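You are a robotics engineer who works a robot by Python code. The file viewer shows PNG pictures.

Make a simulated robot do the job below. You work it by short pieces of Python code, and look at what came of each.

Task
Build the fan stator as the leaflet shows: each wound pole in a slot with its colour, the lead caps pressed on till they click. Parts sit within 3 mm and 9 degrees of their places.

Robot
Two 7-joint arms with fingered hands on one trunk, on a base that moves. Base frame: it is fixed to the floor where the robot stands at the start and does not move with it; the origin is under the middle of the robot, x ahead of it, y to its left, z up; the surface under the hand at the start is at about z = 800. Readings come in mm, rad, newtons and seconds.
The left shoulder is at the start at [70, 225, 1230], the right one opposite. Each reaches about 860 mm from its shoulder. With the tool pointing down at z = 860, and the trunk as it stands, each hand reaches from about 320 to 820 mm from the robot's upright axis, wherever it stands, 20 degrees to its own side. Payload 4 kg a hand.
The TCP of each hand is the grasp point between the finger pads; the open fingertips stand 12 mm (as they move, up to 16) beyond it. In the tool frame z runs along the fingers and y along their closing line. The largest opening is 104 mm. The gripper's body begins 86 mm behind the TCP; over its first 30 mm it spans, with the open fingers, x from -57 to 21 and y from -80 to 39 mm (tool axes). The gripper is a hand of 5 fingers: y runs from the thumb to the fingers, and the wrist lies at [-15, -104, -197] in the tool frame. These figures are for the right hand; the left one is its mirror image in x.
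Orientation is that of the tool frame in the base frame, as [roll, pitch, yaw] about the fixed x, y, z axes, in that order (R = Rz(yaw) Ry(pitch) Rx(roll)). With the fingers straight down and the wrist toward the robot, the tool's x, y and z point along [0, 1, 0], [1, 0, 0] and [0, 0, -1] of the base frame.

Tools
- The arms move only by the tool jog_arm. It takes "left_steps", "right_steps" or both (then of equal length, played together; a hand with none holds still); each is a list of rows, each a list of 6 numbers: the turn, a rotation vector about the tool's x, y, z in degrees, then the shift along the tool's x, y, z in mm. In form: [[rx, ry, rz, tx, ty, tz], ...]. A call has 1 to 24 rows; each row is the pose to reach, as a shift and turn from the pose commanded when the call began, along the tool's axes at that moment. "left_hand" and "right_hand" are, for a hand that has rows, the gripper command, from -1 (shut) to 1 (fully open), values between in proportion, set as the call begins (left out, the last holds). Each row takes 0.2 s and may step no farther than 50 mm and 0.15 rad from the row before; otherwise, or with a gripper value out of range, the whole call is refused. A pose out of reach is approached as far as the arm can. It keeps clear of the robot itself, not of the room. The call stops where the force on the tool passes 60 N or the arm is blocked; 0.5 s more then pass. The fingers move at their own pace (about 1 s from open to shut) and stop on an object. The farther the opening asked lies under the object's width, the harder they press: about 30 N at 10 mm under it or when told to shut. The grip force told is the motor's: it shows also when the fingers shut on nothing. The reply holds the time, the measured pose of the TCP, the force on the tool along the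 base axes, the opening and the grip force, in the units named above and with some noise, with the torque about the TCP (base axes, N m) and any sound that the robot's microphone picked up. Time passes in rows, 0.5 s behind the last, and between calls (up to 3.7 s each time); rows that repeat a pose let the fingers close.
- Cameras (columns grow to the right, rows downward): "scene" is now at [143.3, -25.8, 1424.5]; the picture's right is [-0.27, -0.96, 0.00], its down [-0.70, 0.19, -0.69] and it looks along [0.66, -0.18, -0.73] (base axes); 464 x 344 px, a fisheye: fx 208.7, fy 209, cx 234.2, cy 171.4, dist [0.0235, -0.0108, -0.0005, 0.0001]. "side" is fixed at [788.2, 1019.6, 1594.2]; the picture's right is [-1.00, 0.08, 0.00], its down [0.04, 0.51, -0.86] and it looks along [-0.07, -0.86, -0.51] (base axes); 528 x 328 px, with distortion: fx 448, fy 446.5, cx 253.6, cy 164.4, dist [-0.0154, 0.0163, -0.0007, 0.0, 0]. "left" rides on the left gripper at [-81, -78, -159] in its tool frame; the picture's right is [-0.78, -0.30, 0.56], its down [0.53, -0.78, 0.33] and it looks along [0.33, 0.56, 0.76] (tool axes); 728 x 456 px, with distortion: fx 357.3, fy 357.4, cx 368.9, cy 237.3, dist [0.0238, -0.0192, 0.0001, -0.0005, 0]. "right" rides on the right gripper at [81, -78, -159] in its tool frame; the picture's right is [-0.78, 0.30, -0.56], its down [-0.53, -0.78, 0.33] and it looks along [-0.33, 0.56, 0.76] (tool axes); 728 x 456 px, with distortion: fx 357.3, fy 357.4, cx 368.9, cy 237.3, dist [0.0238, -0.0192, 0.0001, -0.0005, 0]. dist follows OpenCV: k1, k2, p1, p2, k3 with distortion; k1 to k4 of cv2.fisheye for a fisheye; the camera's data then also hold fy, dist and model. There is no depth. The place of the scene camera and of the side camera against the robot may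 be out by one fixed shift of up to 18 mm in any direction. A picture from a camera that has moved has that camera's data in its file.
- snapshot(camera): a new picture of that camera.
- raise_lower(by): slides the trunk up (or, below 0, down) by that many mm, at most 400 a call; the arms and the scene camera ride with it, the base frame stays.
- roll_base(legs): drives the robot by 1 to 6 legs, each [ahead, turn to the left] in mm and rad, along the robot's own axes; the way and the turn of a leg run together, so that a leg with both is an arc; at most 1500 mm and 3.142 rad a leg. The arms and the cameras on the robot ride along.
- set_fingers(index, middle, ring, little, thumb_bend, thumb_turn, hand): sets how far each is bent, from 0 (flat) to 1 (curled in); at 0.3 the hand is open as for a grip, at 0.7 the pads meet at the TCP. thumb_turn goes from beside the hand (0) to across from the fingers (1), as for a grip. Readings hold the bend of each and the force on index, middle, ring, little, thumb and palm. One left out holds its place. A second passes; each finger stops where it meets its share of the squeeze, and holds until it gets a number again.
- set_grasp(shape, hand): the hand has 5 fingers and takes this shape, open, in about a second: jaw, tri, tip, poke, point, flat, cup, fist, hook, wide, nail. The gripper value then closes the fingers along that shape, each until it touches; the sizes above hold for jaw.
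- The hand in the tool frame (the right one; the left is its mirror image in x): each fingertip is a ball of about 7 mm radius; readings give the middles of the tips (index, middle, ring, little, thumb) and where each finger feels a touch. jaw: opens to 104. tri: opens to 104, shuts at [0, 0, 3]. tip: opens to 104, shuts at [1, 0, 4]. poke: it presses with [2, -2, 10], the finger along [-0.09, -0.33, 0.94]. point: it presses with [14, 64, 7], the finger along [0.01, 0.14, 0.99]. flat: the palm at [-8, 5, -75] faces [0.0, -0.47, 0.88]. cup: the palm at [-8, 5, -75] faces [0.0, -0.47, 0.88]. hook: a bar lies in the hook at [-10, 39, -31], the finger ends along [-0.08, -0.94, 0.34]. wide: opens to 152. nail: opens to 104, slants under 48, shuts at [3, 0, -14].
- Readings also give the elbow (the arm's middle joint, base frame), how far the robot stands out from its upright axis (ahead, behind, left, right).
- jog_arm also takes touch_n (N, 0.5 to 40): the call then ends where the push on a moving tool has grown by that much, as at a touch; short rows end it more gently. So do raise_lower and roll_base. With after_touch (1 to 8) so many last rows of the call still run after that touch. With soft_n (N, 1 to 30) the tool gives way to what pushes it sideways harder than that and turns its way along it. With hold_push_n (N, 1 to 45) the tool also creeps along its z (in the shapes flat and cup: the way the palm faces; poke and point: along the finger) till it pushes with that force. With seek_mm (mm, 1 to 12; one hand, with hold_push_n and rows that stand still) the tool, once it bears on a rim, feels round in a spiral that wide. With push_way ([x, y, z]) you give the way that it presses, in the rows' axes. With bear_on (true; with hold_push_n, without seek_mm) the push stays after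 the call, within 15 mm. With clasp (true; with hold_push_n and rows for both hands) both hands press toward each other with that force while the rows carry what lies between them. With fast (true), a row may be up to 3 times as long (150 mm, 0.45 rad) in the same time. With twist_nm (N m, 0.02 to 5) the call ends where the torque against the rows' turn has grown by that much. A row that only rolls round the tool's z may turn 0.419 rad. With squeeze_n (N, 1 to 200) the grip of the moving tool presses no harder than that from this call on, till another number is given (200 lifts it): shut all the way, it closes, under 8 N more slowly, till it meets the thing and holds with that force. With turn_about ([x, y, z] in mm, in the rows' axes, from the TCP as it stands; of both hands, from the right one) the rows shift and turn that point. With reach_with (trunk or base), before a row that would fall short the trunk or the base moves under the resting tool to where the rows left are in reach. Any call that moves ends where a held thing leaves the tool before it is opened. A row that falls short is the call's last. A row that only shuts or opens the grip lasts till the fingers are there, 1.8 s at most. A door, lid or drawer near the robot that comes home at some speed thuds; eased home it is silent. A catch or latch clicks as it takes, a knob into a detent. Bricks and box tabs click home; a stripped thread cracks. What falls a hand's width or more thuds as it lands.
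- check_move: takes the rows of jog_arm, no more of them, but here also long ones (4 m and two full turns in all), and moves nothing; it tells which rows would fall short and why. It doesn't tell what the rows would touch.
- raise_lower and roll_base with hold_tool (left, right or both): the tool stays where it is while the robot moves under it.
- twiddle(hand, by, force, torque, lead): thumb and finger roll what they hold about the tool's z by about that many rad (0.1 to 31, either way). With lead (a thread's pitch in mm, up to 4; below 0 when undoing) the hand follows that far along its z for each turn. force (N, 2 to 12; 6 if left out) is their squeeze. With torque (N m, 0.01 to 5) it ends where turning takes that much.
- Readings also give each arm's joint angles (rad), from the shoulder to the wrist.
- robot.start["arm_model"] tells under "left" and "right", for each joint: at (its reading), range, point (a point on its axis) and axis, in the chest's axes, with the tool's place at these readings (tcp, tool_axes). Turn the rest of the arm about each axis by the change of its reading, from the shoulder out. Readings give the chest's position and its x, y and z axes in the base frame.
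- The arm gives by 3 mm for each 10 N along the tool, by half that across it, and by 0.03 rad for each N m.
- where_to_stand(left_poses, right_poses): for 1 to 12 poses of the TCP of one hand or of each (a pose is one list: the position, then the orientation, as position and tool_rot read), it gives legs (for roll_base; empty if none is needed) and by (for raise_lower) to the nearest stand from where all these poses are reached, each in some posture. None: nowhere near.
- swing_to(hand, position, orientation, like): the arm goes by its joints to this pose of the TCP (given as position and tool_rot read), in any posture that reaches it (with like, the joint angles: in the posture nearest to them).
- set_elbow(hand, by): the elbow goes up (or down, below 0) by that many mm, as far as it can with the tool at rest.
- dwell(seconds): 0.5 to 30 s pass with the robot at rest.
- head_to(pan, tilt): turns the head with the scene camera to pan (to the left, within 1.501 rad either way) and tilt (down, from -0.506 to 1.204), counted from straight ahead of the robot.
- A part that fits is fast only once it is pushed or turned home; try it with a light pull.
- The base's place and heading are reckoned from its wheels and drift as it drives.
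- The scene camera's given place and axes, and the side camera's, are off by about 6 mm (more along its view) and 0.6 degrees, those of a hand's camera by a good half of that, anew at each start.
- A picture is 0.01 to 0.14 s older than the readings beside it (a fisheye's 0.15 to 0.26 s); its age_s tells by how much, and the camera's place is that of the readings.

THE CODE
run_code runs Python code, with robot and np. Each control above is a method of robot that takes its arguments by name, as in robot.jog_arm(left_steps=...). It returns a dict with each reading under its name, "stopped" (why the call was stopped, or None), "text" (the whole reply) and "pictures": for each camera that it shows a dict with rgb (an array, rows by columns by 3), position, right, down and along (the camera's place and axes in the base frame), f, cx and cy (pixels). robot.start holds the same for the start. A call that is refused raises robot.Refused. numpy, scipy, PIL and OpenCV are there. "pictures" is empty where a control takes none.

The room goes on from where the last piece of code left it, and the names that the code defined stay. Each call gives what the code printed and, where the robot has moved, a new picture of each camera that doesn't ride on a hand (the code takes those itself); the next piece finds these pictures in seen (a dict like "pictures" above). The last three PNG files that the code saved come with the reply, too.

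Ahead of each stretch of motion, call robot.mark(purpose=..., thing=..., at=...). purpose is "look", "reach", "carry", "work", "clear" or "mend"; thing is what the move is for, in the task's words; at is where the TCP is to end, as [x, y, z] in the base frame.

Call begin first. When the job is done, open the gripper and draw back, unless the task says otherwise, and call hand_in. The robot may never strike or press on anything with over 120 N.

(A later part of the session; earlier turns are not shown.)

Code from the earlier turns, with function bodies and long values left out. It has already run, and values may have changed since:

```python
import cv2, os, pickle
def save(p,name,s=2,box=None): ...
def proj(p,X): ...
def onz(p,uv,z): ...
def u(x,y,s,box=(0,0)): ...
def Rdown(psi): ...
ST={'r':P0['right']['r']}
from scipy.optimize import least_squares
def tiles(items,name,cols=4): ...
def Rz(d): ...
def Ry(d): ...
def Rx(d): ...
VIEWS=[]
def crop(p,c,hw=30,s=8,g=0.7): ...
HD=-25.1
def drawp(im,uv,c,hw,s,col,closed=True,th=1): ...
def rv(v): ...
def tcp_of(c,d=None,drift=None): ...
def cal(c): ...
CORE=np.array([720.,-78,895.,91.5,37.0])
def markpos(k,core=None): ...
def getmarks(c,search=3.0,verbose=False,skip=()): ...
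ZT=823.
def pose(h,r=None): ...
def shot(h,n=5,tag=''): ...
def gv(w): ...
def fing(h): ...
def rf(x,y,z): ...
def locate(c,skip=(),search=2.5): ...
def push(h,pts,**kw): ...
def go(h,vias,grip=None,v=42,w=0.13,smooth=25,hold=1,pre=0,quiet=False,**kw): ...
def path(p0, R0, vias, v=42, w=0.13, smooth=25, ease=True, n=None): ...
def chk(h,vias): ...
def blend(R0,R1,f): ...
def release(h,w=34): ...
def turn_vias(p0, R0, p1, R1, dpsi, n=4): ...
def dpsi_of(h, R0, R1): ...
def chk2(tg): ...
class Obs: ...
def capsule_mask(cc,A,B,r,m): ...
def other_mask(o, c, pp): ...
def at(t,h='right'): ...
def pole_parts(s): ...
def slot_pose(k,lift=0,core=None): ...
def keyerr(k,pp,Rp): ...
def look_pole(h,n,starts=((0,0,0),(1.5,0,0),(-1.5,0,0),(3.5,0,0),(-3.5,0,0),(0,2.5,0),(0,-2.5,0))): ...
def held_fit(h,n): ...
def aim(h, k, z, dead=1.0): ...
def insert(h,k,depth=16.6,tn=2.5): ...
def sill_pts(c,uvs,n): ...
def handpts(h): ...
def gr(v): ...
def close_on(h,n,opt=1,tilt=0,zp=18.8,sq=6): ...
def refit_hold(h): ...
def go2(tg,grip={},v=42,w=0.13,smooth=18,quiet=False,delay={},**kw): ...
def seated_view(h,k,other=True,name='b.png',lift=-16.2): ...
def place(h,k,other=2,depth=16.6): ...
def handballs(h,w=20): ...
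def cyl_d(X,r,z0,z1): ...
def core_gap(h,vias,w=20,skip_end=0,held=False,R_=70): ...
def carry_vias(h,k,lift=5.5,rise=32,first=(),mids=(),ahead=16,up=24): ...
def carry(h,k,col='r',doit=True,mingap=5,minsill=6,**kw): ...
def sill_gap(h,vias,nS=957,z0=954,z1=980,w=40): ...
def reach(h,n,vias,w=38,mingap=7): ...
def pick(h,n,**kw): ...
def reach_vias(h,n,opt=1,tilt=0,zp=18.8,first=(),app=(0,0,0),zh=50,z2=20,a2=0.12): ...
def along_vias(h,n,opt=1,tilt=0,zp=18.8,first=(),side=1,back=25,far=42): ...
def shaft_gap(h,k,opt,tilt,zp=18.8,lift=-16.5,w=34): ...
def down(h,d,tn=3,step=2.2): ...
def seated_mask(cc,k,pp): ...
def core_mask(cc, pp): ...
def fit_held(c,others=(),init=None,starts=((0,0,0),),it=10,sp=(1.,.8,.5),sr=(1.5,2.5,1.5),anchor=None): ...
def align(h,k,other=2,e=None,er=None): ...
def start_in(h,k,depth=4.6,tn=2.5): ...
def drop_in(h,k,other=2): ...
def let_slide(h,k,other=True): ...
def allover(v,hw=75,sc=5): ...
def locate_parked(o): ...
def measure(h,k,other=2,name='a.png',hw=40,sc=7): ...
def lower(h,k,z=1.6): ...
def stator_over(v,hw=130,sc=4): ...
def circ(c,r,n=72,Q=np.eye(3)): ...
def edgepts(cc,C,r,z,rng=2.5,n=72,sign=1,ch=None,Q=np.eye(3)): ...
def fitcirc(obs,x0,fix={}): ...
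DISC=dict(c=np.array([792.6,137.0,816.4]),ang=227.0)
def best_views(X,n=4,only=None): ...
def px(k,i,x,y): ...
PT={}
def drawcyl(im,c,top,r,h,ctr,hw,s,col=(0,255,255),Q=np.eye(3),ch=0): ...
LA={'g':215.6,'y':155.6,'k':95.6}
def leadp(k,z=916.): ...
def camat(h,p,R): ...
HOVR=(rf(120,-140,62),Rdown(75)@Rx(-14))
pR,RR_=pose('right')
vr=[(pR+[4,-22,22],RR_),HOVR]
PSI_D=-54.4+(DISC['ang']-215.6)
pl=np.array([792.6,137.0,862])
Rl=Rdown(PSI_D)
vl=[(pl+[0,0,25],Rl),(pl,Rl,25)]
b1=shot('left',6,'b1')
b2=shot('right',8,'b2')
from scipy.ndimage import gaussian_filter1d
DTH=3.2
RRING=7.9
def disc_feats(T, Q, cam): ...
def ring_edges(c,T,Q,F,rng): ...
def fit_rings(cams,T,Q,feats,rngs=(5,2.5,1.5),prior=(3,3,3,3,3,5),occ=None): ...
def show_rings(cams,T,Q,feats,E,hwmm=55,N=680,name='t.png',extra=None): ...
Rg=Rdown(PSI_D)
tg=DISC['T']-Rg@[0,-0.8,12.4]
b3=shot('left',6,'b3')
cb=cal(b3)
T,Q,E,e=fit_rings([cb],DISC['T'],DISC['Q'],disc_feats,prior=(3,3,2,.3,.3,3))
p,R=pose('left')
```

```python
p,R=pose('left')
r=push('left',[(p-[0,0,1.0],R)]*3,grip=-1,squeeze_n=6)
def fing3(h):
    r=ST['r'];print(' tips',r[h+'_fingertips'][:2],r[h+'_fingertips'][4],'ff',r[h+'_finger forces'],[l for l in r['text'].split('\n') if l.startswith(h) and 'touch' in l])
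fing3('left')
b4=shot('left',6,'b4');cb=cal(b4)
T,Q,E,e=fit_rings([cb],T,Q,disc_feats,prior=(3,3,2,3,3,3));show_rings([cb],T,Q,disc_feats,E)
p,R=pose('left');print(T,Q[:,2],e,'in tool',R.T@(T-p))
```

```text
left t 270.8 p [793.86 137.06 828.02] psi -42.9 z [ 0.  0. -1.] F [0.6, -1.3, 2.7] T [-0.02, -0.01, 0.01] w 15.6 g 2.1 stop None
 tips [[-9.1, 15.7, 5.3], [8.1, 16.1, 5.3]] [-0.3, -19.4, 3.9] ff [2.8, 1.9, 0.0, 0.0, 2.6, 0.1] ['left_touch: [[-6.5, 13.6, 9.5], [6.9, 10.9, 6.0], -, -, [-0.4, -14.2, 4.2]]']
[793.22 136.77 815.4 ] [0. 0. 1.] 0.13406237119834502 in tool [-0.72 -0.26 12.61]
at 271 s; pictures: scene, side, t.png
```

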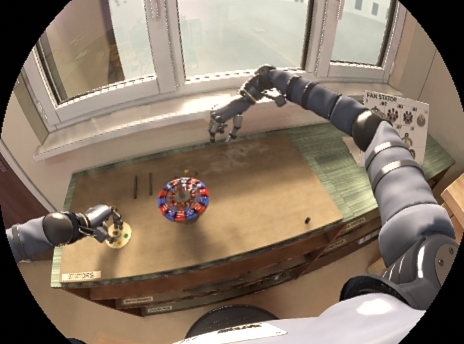

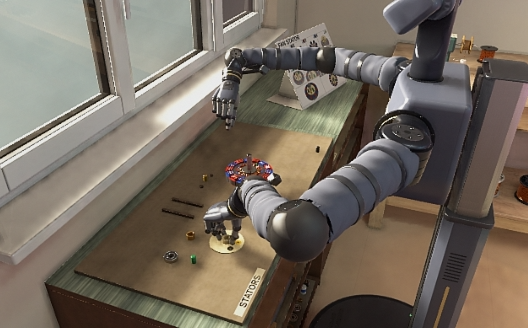

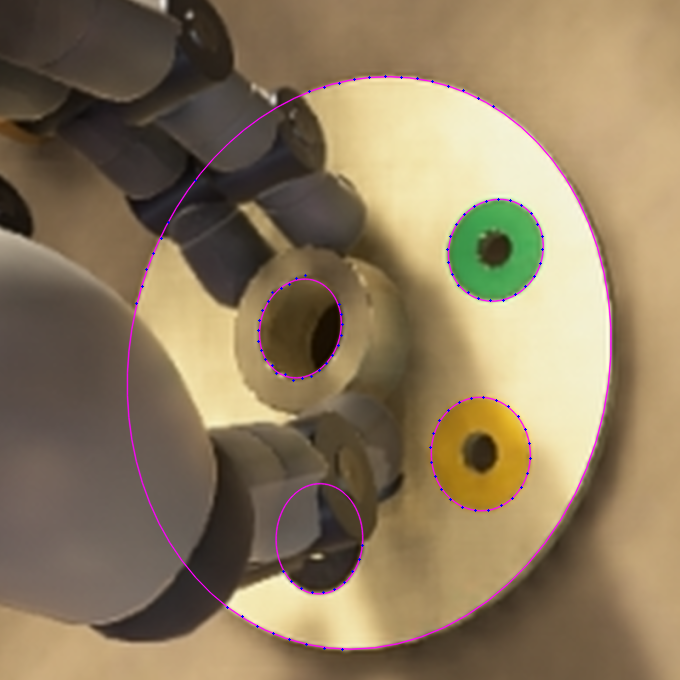

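```python
robot.mark(purpose='carry',thing='cover disc',at=[721,-79,916])
p,R=pose('left')
r=go('left',[(p+[0,0,20],R,9)],pre=1,hold=0);fing3('left')
b5=shot('left',6,'b5');cb=cal(b5);p1,R1=pose('left')
T,Q,E,e=fit_rings([cb],T+(p1-p),Q,disc_feats,prior=(3,3,3,5,5,3));show_rings([cb],T,Q,disc_feats,E)
print(T,Q[:,2]*57.3,e,'in tool',R1.T@(T-p1),np.degrees(np.arctan2(Q[1,0],Q[0,0]))%360)
HD_=(R1.T@(T-p1),R1.T@Q)
```

```text
left t 272.2 p [793.44 137.26 847.87] psi -43.0 z [ 0.    0.01 -1.  ] F [-0.1, 0.7, -0.7] T [0.01, 0.04, 0.02] w 17.1 g 6.2 stop None
 tips [[-8.9, 15.0, 3.7], [8.8, 14.9, 4.3]] [0.3, -18.3, 3.4] ff [3.1, 2.6, 0.0, 0.0, 6.0, 0.0] ['left_touch: [[-6.0, 9.5, 4.1], [7.1, 10.2, 4.2], -, -, [0.4, -13.8, 3.0]]']
[792.89 137.29 835.71] [-0.04 -0.44 57.3 ] 0.1161009742731568 in tool [-0.42 -0.4  12.16] 227.7544437333844
at 272 s; pictures: scene, side, t.png
```

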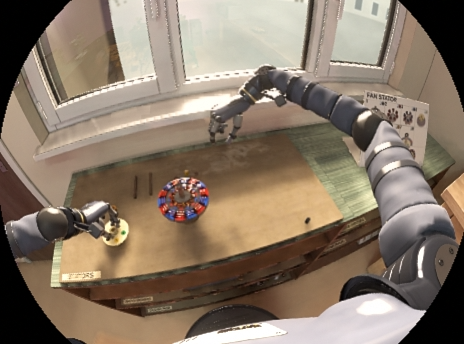

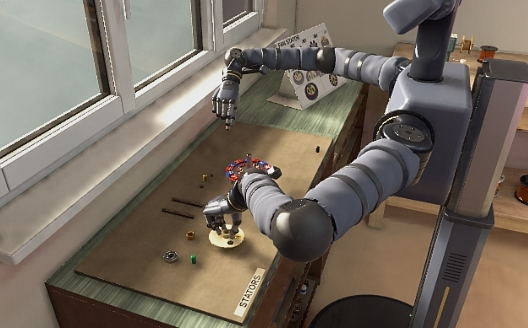

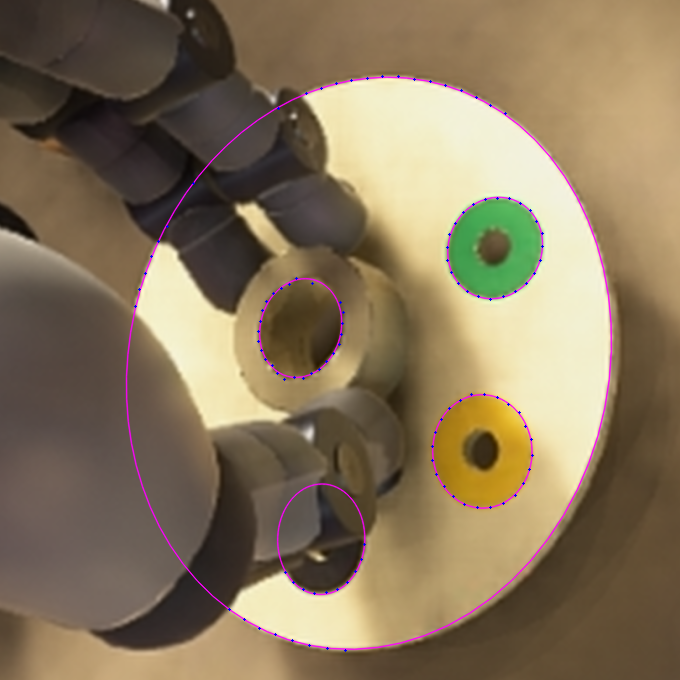

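```python
def tool_for(H,T,Q): R=Q@H[1].T;return T-R@H[0],R
QD=Rz(LA['g']);pt,Rt=tool_for(HD_,np.array([*CORE[:2],958.]),QD)
p,R=pose('left')
vi=[(p+[-6,-20,90],blend(R,Rt,.3)),(pt+[30,90,22],blend(R,Rt,.8)),(pt+[0,0,14],Rt,32),(pt,Rt,12)]
print(chk('left',vi))
g=[]
for q,Rq in path(p,R,vi,42,.13,25,n=40):
    Tq=q+Rq@HD_[0];d=np.hypot(*(Tq-CORE[:3])[:2]);zb=Tq[2]-3.3
    g.append(min(np.hypot(max(d-45-70,0),max(zb-917,0)),np.hypot(max(d-45-7,0),max(zb-948.3,0))))
print(np.round(g))
r=go('left',vi);fing3('left')
c1_=shot('left',8,'c1');c2_=shot('right',8,'c2');locate(c2_);print(c2_.get('fit'),tcp_of(c2_)[0],tcp_of(b2)[0])
save(c1_,'b1.png',2);save(c2_,'b2.png',4,(130,0,400,240))
```

```text
every row is in reach
[112. 110. 108. 105. 103. 101.  99.  96.  92.  86.  80.  74.  66.  59.  53.  48.  46.  45.  47.  50.  53.  51.  45.  39.  34.  29.  26.  25.  24.  23.  23.
  22.  21.  20.  18.  16.  13.  10.   7.   6.]
left t 274.9 p [722.75 -79.7  969.55] psi -55.3 z [ 0.   -0.01 -1.  ] F [0.0, -1.2, -1.2] T [0.0, 0.03, 0.01] w 17.7 g 5.8 stop None
 tips [[-8.9, 15.0, 3.7], [8.8, 14.9, 4.3]] [0.3, -18.3, 3.4] ff [3.1, 3.2, 0.1, 0.0, 6.6, 0.0] ['left_touch: [[-5.8, 11.2, 4.0], [7.7, 10.4, 3.8], -, -, [-0.1, -14.5, 3.9]]']
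(8, 0.12) [ 771.17 -257.19  957.28] [ 771.04 -256.88  957.28]
at 275 s; pictures: scene, side, b1.png, b2.png
```

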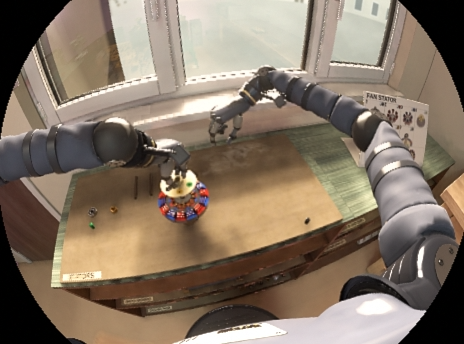

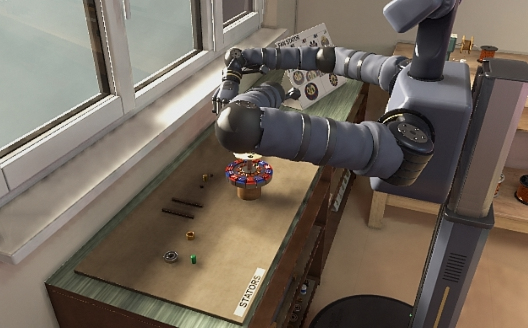

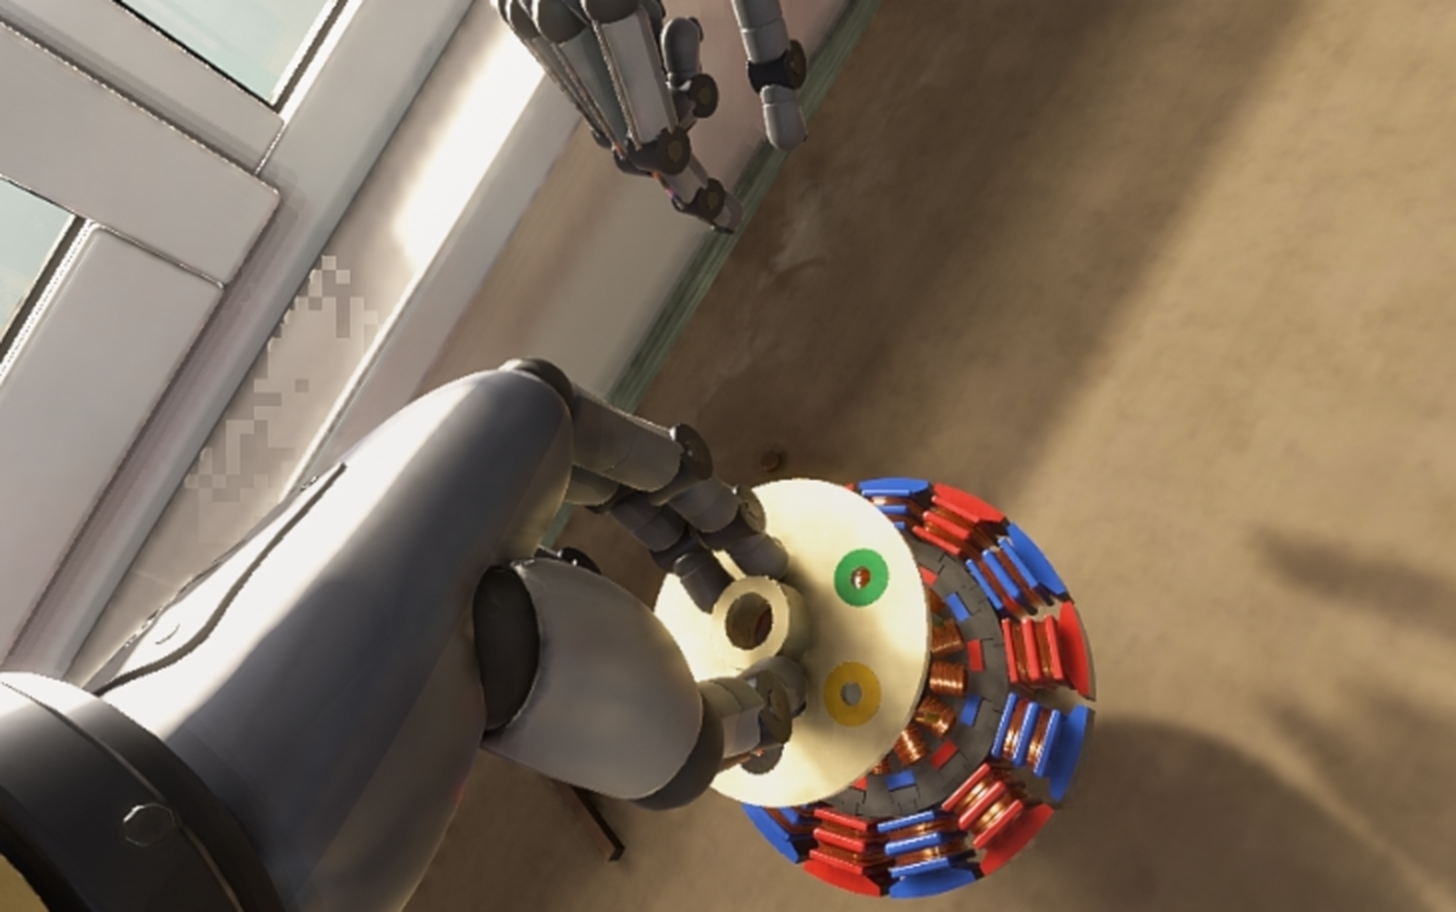

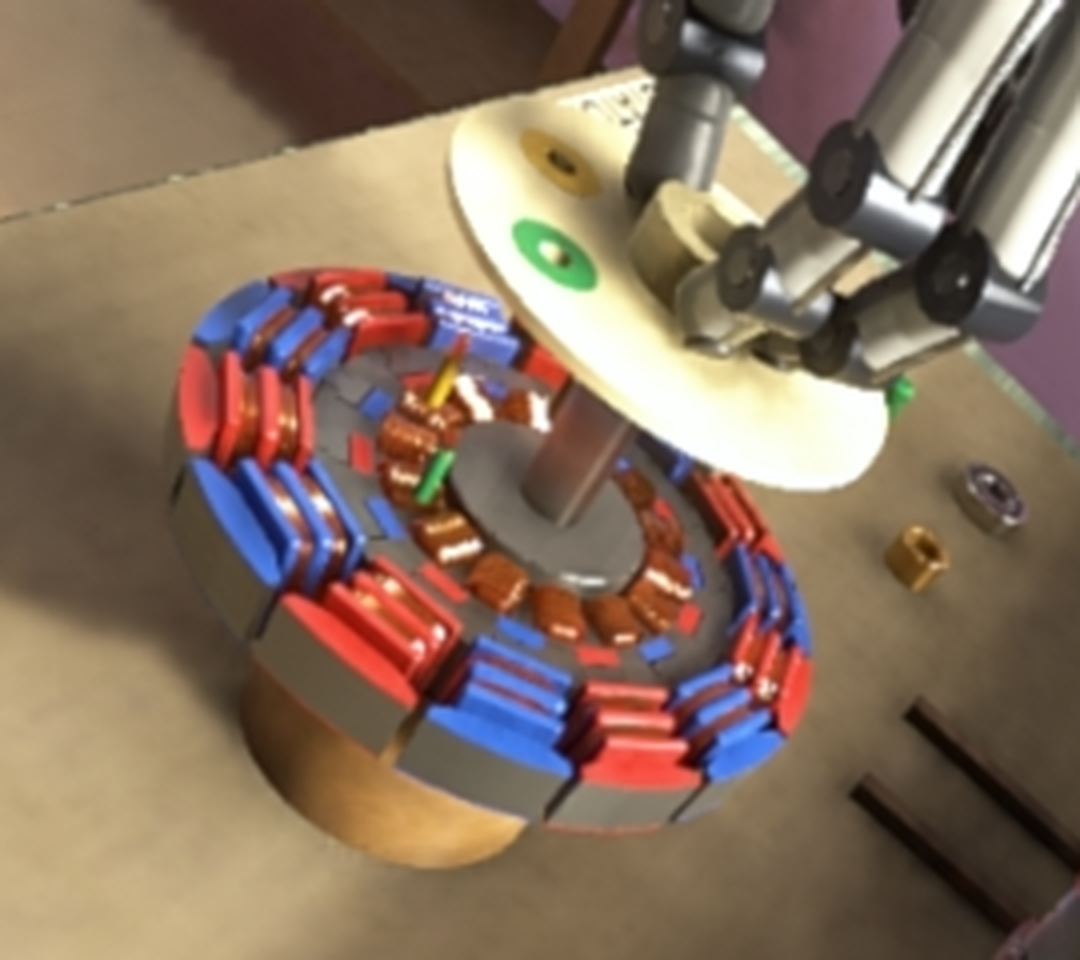

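```python
locate(c1_);print(c1_.get('fit'),c1_['d'])
def disc_feats2(T,Q,cam):
    F=disc_feats(T,Q,cam)
    if cam.get('h')=='right' or np.linalg.norm(cam['position']-T)>240: F=F[:2]+[F[4],(np.array([0,0,-DTH]),45.,(.2,.5,.3),-1,'near',90)]
    return F
def meas_disc(vl,vr,show=True):
    global HD_
    p,R=tcp_of(vl);T,Q=p+R@HD_[0],R@HD_[1];cl,cr=cal(vl),cal(vr)
    T1,Q1,E,e=fit_rings([cl],T,Q,disc_feats2,rngs=(3,1.5),prior=(2,2,2,3,3,3))
    HD_=(R.T@(T1-p),R.T@Q1)
    T2,Q2,E2,e2=fit_rings([cr],T1,Q1,disc_feats2,rngs=(3,1.5),prior=(1.5,1.5,1,1,1,2))
    T3,Q3,E3,e3=fit_rings([cl,cr],T1,Q1,disc_feats2,rngs=(3,1.5),prior=(2,2,2,3,3,3))
    for n,T_,Q_,e_ in(('L',T1,Q1,e),('R',T2,Q2,e2),('both',T3,Q3,e3)):print(n,'off',(T_-CORE[:3])[:2].round(2),'z %.1f'%T_[2],'tilt',(Q_[:2,2]*57.3).round(2),'ang %.2f'%(np.degrees(np.arctan2(Q_[1,0],Q_[0,0]))%360),'e %.2f'%e_)
    print('hold',HD_[0])
    if show:show_rings([cl,cr],T3,Q3,disc_feats2,E3)
    return T3,Q3
T,Q=meas_disc(c1_,c2_)
# refine lead angles from many located views
its=[]
for i in [47,81,151,139,105,-1+len(VIEWS),60,70]:
    v=VIEWS[i];c=cal(v)
    for k in 'gyk':
        X=leadp(k);ctr=proj(c,X-[0,0,6]);hw=357*12/((X-c['position'])@c['along']);s=110/hw
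        im=np.ascontiguousarray(crop(c,ctr,hw,s));drawcyl(im,c,X,1.6,14,ctr,hw,s);its.append(im)
tiles(its,'t2.png',6)
```

```text
(4, 0.23) [-0.76 -0.47  0.46  0.    0.02 -0.04]
L off [ 0.66 -1.15] z 958.2 tilt [-0.14 -0.26] ang 214.66 e 0.11
R off [ 0.36 -2.25] z 959.1 tilt [ 0.09 -0.51] ang 214.97 e 0.12
both off [ 0.49 -1.12] z 958.4 tilt [ 0.14 -0.55] ang 214.71 e 0.17
hold [-0.11 -0.21 11.85]
at 275 s; pictures: t.png, t2.png
```

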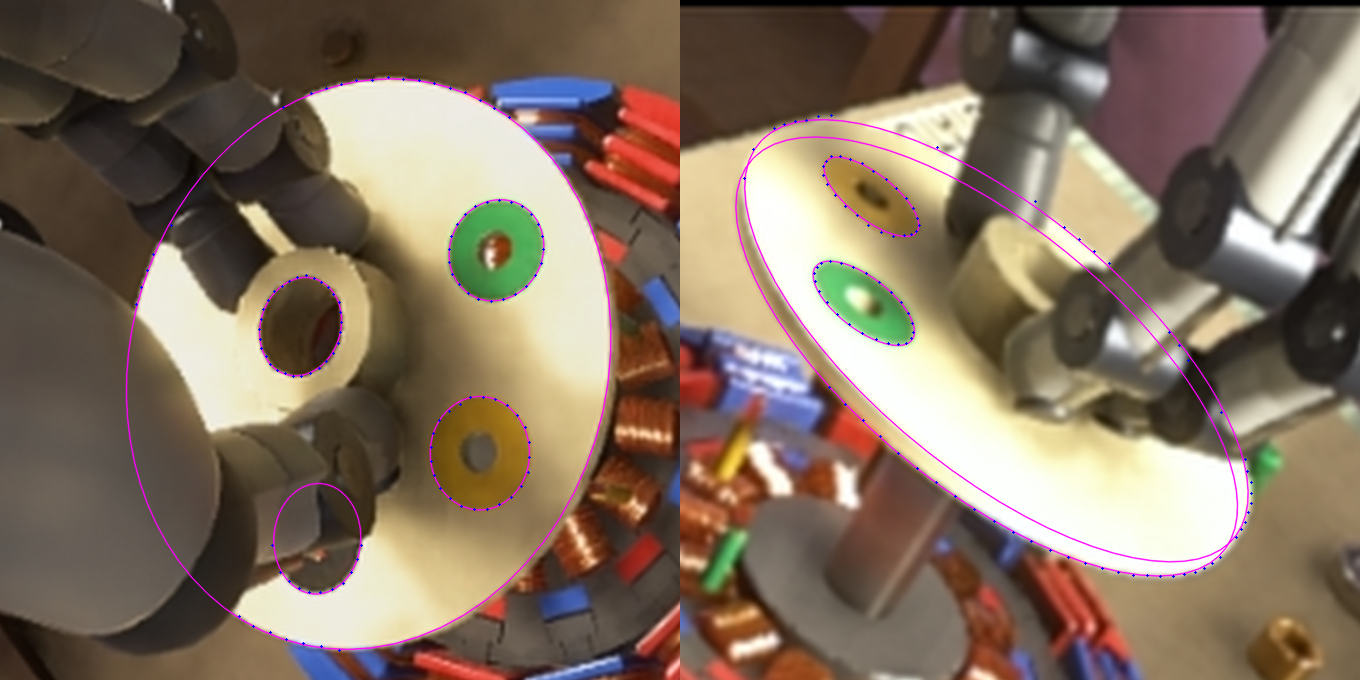

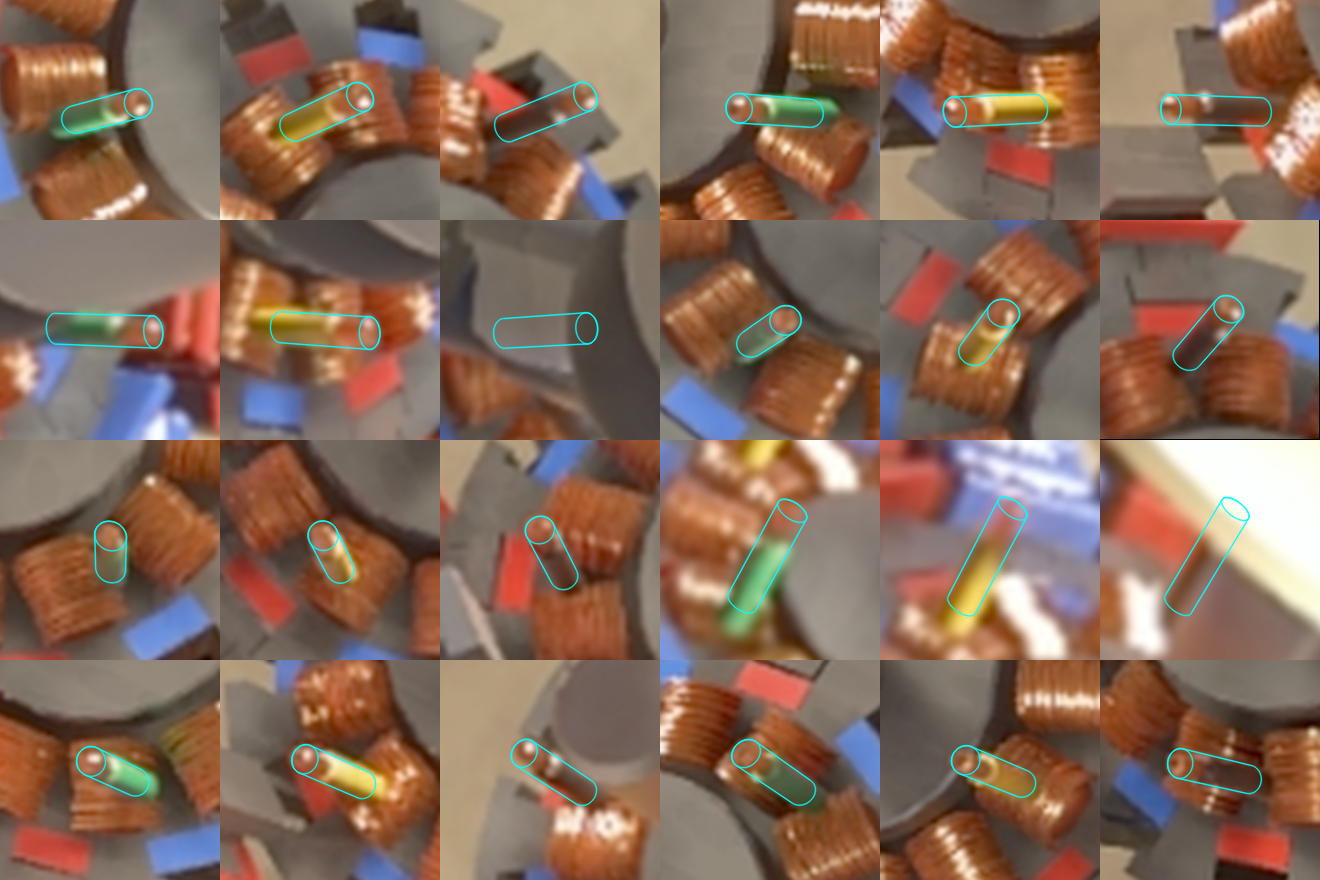

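```python
def rel_target(h,T,Q,Tg,Qg):
    # tool pose that takes the held thing from (T,Q) to (Tg,Qg)
    p,R=pose(h);D=Qg@Q.T;return Tg+D@(p-T),D@R
pts=[rel_target('left',T,Q,np.array([*CORE[:2],z]),QD) for z in(956.5,954.5,952.5,950.5,948.5,946,942,937.5,933,928.5,925,923)]
r=push('left',pts,touch_n=3);fing3('left')
d1_=shot('left',6,'d1');d2_=shot('right',6,'d2');locate(d2_);locate(d1_);print(d1_.get('fit'),d2_.get('fit'),tcp_of(d2_)[0])
save(d1_,'b1.png',3,(280,180,600,456));save(d2_,'b2.png',4,(130,0,400,240))
```

```text
left t 277.8 p [721.55 -77.44 940.21] psi -54.3 z [ 0.01 -0.02 -1.  ] F [1.8, -1.9, -0.2] T [0.01, -0.02, 0.01] w 17.9 g 6.3 stop stopped in row 12 (left hand): the force on the tool changed by as much as was asked; the commanded pose now lies on the row's line, as far along as the tool got
 tips [[-8.9, 15.0, 3.7], [7.6, 15.1, 4.4]] [0.3, -18.3, 3.4] ff [4.4, 4.4, 0.1, 0.0, 6.3, 0.0] ['left_touch: [[-7.0, 11.3, 3.9], [5.9, 11.2, 4.6], -, -, [-1.1, -14.3, 4.3]]']
few marks [2, 3]
None (7, 0.12) [ 771.49 -257.22  956.97]
at 278 s; pictures: scene, side, b1.png, b2.png
```

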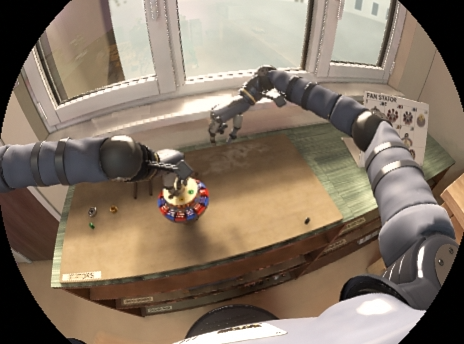

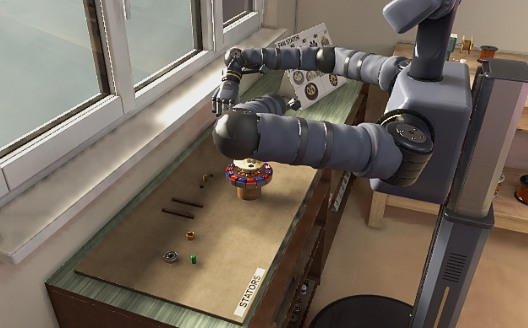

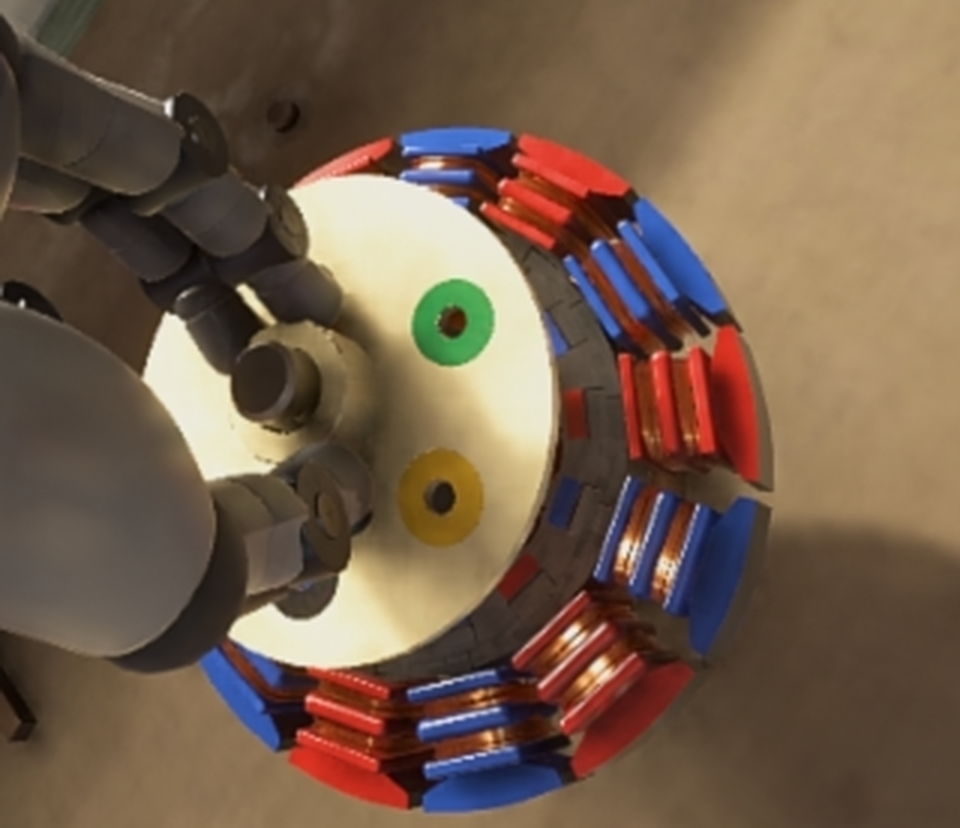

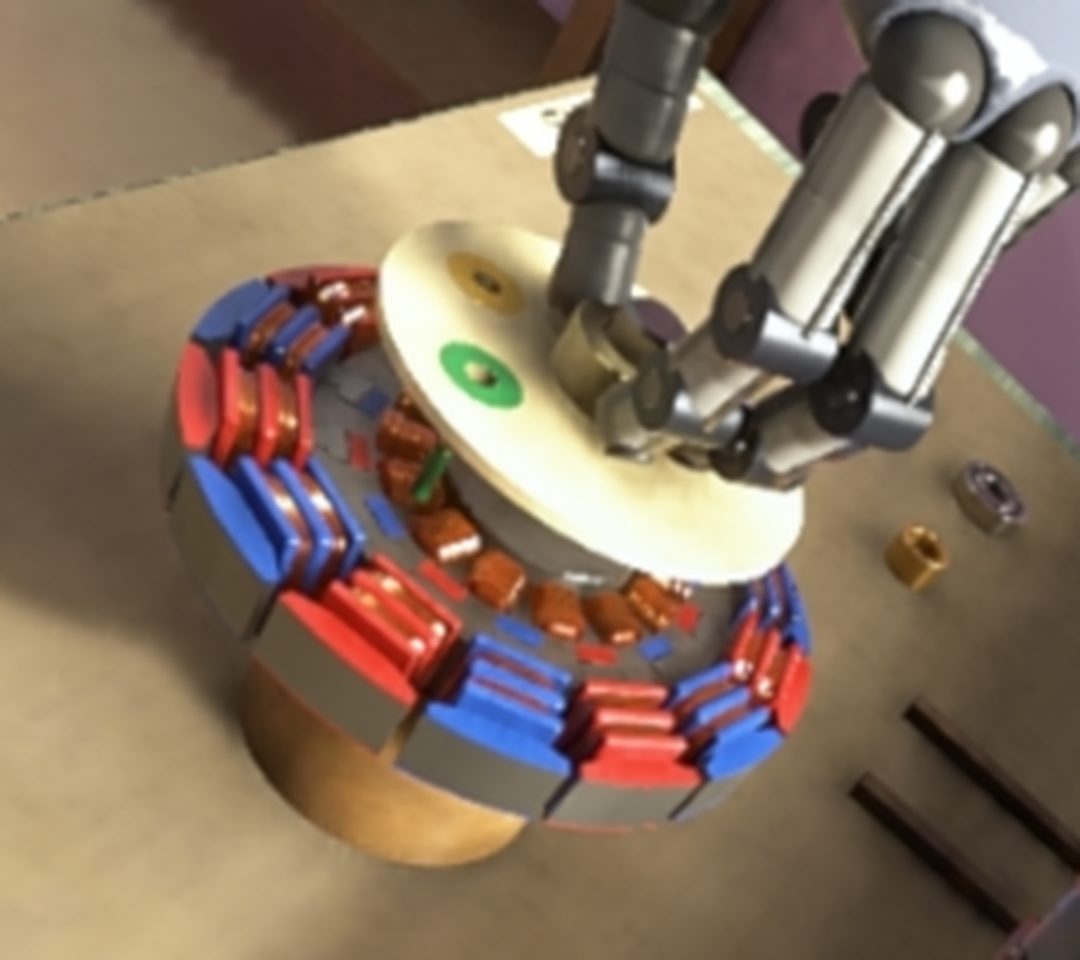

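```python
mk=getmarks(d1_,2.5);print(mk)
def disc_feats2(T,Q,cam):
    F=disc_feats(T,Q,cam)
    if np.linalg.norm(cam['position']-T)>240: F=F[:2]+[F[4],(np.array([0,0,-DTH]),45.,(.2,.5,.3),-1,'near',90)]
    else: F=F[:3]+[F[4]]
    return F
T,Q=meas_disc(d1_,d2_,show=False)
cl=cal(d1_)
# left view: pose from the two visible marks and the shaft top
def ex(im,c,ctr,hw,s):
    drawp(im,proj(c,circ([*CORE[:2],948.4],6)),ctr,hw,s,(0,255,0))
    for k in range(14):drawp(im,proj(c,circ(markpos(k),1,12)),ctr,hw,s,(0,255,255))
show_rings([cl,cal(d2_)],T,Q,disc_feats2,None,62,extra=ex)
```

```text
{2: array([451.71, 371.53]), 3: array([467.74, 347.1 ])}
L off [-0.09  1.  ] z 928.5 tilt [-0.12  0.56] ang 215.94 e 0.10
R off [-0.52 -0.45] z 929.8 tilt [-0.06  0.47] ang 215.96 e 0.14
both off [-0.33  1.01] z 928.9 tilt [0.03 0.29] ang 215.95 e 0.16
hold [-0.72 -0.02 11.74]
at 278 s; pictures: t.png
```

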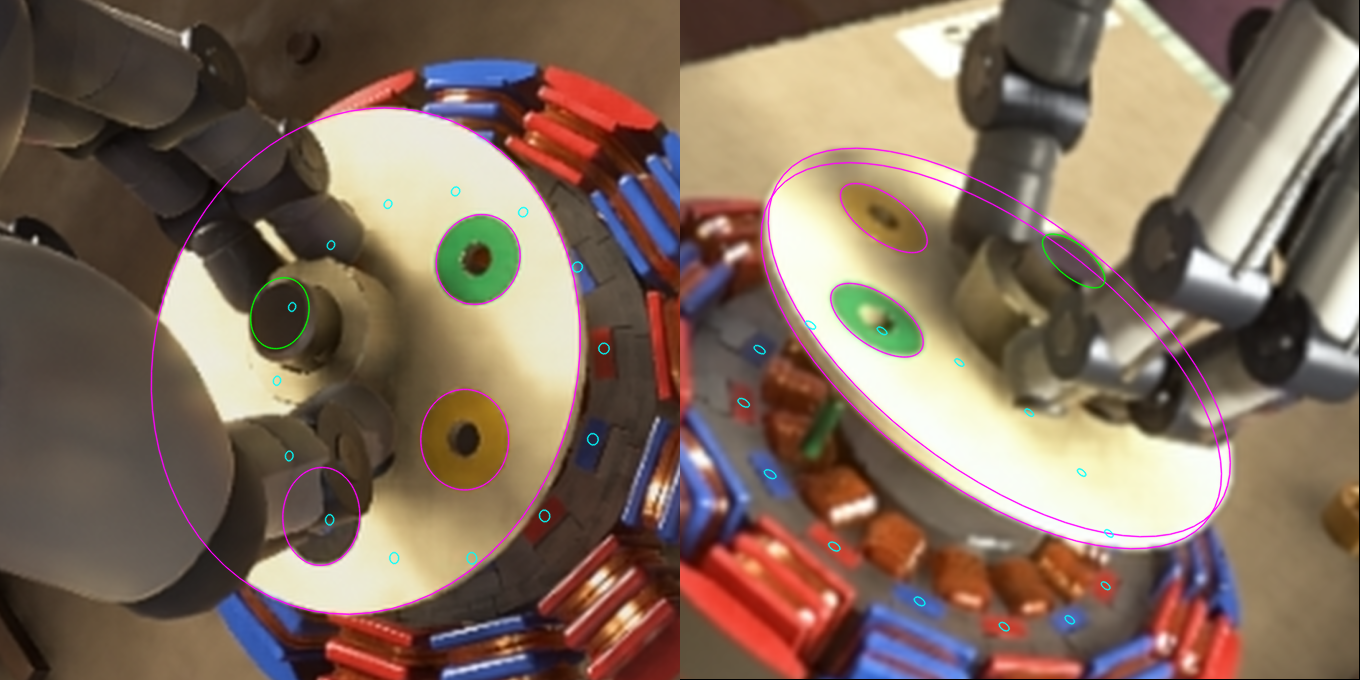

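```python
p,R=pose('left');Rn=Rz(-0.3)@R;o=np.array([0.45,-0.7,0])
r=push('left',[(p+o-[0,0,d],Rn) for d in(2.5,5.5,8,10,12,14.5,17,19.5,22,24,25.5,27)],touch_n=4);fing3('left')
d3_=shot('left',6,'d3');d4_=shot('right',6,'d4');d4_['tm']=tcp_of(c2_);d4_['d']=np.zeros(6)
T,Q=meas_disc(d3_,d4_,show=False);show_rings([cal(d3_),cal(d4_)],T,Q,disc_feats2,None,62)
```

```text
left t 280.4 p [721.4  -78.25 915.78] psi -54.8 z [ 0.01 -0.02 -1.  ] F [1.0, -2.7, 1.2] T [0.08, 0.06, 0.05] w 17.9 g 6.2 stop None
 tips [[-8.9, 15.0, 3.7], [7.6, 15.1, 4.4]] [0.3, -18.3, 3.4] ff [4.3, 4.3, 0.0, 0.1, 8.4, 0.0] ['left_touch: [[-6.8, 10.6, 4.1], [6.4, 10.0, 3.9], -, -, [-1.8, -16.2, 6.3]]']
L off [-0.29  0.33] z 904.0 tilt [-0.58  0.41] ang 216.25 e 0.11
R off [-0.75 -0.54] z 904.4 tilt [-0.08  0.42] ang 216.10 e 0.13
both off [-0.44  0.27] z 903.9 tilt [-0.11  0.1 ] ang 216.16 e 0.15
hold [-0.68 -0.16 11.74]
at 280 s; pictures: scene, side, t.png
```

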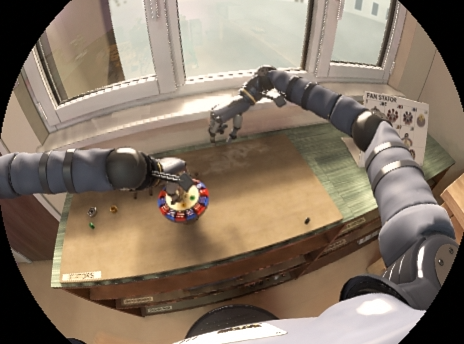

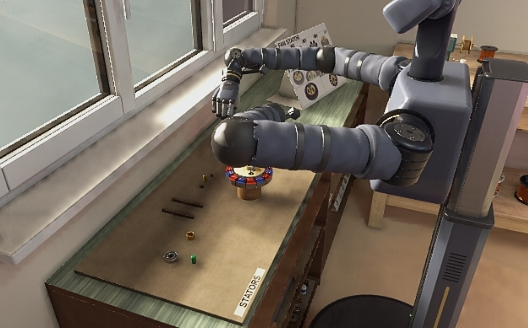

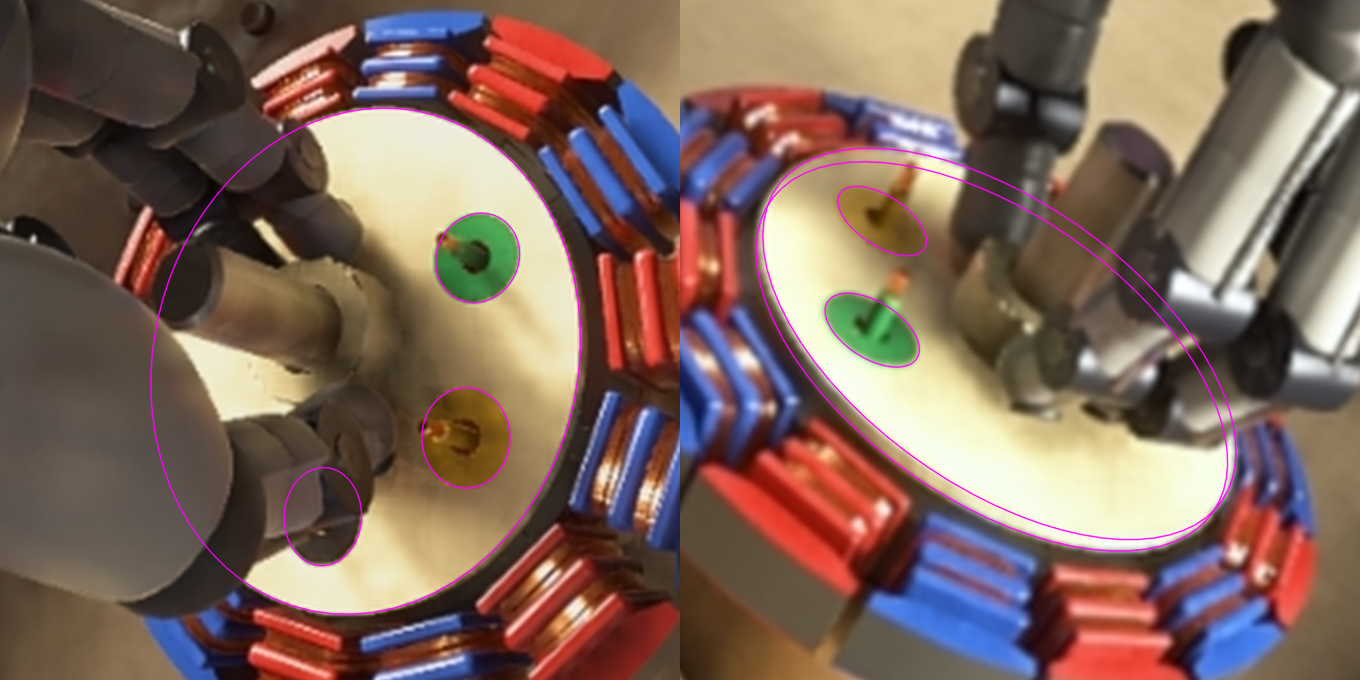

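```python
robot.mark(purpose='work',thing='cover disc',at=[721,-79,915])
p,R=pose('left');r=push('left',[(p+[0.2,-0.5,-0.8],R),(p+[0.2,-0.5,-1.5],R),(p+[0.2,-0.5,-1.5],R),(p+[0.2,-0.5,-1.5],R)]);fing3('left')
d3_=shot('left',6,'d3');d4_=shot('right',6,'d4');d4_['tm']=tcp_of(c2_);d4_['d']=np.zeros(6)
T,Q=meas_disc(d3_,d4_,show=False)
cr=cal(b2)
for nm,q in(('nubA',(698,532)),('nubB',(653,626))):print(nm,onz(cr,u(*q,2),ZT+4)-PT['yc'])
for off,psi,rx in[((0,170,70),-80,-12),((-10,160,70),-75,-14),((20,170,70),-85,-14),((20,150,70),-80,-14)]:
    p=rf(*off);R=Rdown(psi)@Rx(rx);c=camat('left',p,R);d=Rz(-HD)@(c['position']-leadp('y'))
    print(off,psi,p.round(),'cam',d.round(),'az %.0f'%np.degrees(np.arctan2(d[1],d[0])),[proj(c,X).round().tolist() for X in(leadp('g'),leadp('y'),leadp('k'),CORE[:3]+[0,0,53],PT['gc'],PT['bush'])])
```

```text
left t 281.3 p [721.1  -78.65 915.07] psi -54.7 z [ 0.01 -0.01 -1.  ] F [1.0, 0.3, 5.4] T [0.11, 0.08, -0.01] w 18.0 g 6.3 stop None
 tips [[-8.9, 15.0, 3.7], [7.6, 15.1, 4.4]] [0.3, -18.3, 3.4] ff [3.8, 4.3, 0.0, 0.1, 11.1, 0.0] ['left_touch: [[-7.3, 11.3, 4.4], [5.3, 11.1, 3.9], -, -, [-1.8, -19.0, 6.8]]']
L off [-0.47  0.15] z 903.3 tilt [0.12 0.1 ] ang 215.97 e 0.12
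R off [-0.55 -1.15] z 903.9 tilt [0.09 0.  ] ang 215.87 e 0.12
both off [-0.35  0.08] z 903.1 tilt [-0.05 -0.27] ang 215.97 e 0.16
hold [-0.46 -0.24 11.74]
nubA [  8.74  35.37 -14.75]
nubB [-19.64 -28.88 -14.75]
(0, 170, 70) -80 [793.  75. 965.] cam [-100.  210.  191.] az 115 [[496.0, 101.0], [511.0, 120.0], [485.0, 152.0], [455.0, 102.0], [406.0, 611.0], [387.0, 450.0]]
(-10, 160, 70) -75 [780.  70. 965.] cam [-116.  192.  187.] az 121 [[505.0, 115.0], [516.0, 136.0], [488.0, 167.0], [460.0, 115.0], [372.0, 611.0], [371.0, 453.0]]
(20, 170, 70) -85 [811.  66. 965.] cam [-78. 226. 187.] az 109 [[504.0, 104.0], [521.0, 120.0], [498.0, 152.0], [464.0, 104.0], [451.0, 658.0], [413.0, 475.0]]
(20, 150, 70) -80 [803.  48. 965.] cam [-83. 194. 187.] az 113 [[521.0, 118.0], [538.0, 139.0], [511.0, 173.0], [477.0, 119.0], [421.0, 686.0], [400.0, 495.0]]
at 281 s; pictures: scene, side
```

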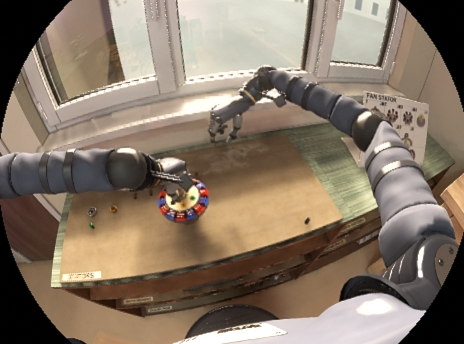

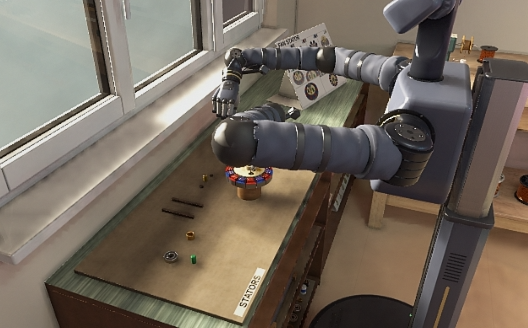

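```python
HOVL=(rf(-10,165,70),Rdown(-75)@Rx(-14))
PIN=np.array([0,-0.5,3.5]);LEAN={'right':Ry(-15),'left':Ry(15)}
def cap_pose(h,top,psi,dep=5.5):
    R=Rdown(psi)@LEAN[h];return np.array(top)-[0,0,dep]-R@PIN,R
py_,Ry_=cap_pose('right',PT['yc'],78)
vr=[(py_+[-8,-12,62],Ry_),(py_+[0,0,28],Ry_,22)]
print(core_gap('right',vr+[(py_,Ry_)],26),sill_gap('right',vr+[(py_,Ry_)]))
p,R=pose('left')
vl=[(p+[0,0,62],R,20),HOVL]
print(chk2({'left':vl,'right':vr}),chk('right',vr+[(py_,Ry_)]))
robot.mark(purpose='clear',thing='cover disc',at=HOVL[0].round().tolist())
r=go('left',[(p+[0,0,16],R,8)],grip=-0.27,pre=2,hold=0);fing3('left')
```

```text
[103, 94, 86, 78, 72, 66, 63, 60, 58, 56, 51, 45, 41, 41] 79
every row is in reach every row is in reach
left t 284.5 p [720.85 -77.96 927.77] psi -54.7 z [ 0.01 -0.02 -1.  ] F [0.5, 0.0, -0.1] T [-0.03, 0.0, -0.02] w 39.2 g 0.0 stop None
 tips [[-8.6, 25.6, 3.4], [10.1, 26.2, 3.4]] [-0.2, -27.9, 2.9] ff [0.0, 0.0, 0.1, 0.0, 0.0, 0.0] []
at 284 s; pictures: scene, side
```

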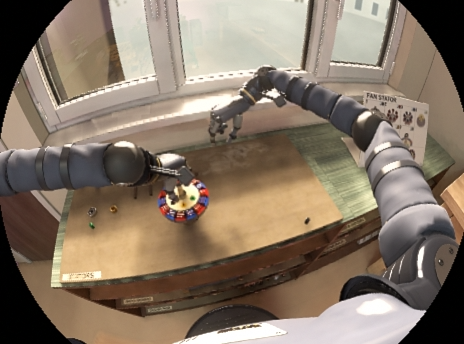

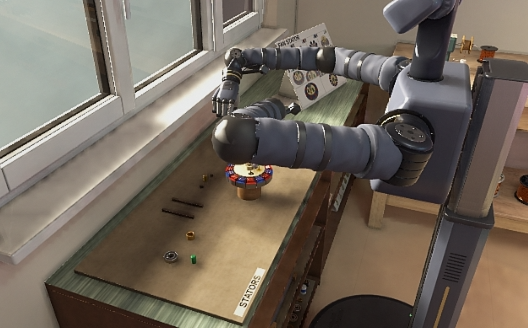

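```python
p,R=pose('left')
vl=[(np.array([p[0],p[1],980]),R,26),HOVL]
robot.mark(purpose='reach',thing='yellow lead cap',at=py_.round().tolist())
r=go2({'left':vl,'right':vr},{'right':gv(27)},delay={'right':1},smooth=14)
e1=shot('left',8,'e1');e2=shot('right',6,'e2');fing('right')
save(e1,'b1.png',2);save(e2,'b2.png',2)
```

```text
left t 286.5 p [783.06  74.02 967.41] psi -74.7 z [ 0.06 -0.24 -0.97] F [0.1, -0.5, 0.6] T [0.02, 0.01, -0.01] w 39.2 g 0.0 stop None
right t 286.5 p [ 854.21 -156.28  857.9 ] psi 78.1 z [ 0.26 -0.05 -0.96] F [0.8, -0.4, 0.3] T [0.01, -0.02, 0.02] w 30.0 g 0.1 stop None
 tips [-0.1, 20.9, 3.6] [0.4, -22.5, 2.4] ff [0.0, 0.0, 0.0, 0.0, 0.0, 0.0] [] q [1.414, 0.304, -1.585, 1.093, 1.981, -0.942, -1.293]
at 287 s; pictures: scene, side, b1.png, b2.png
```

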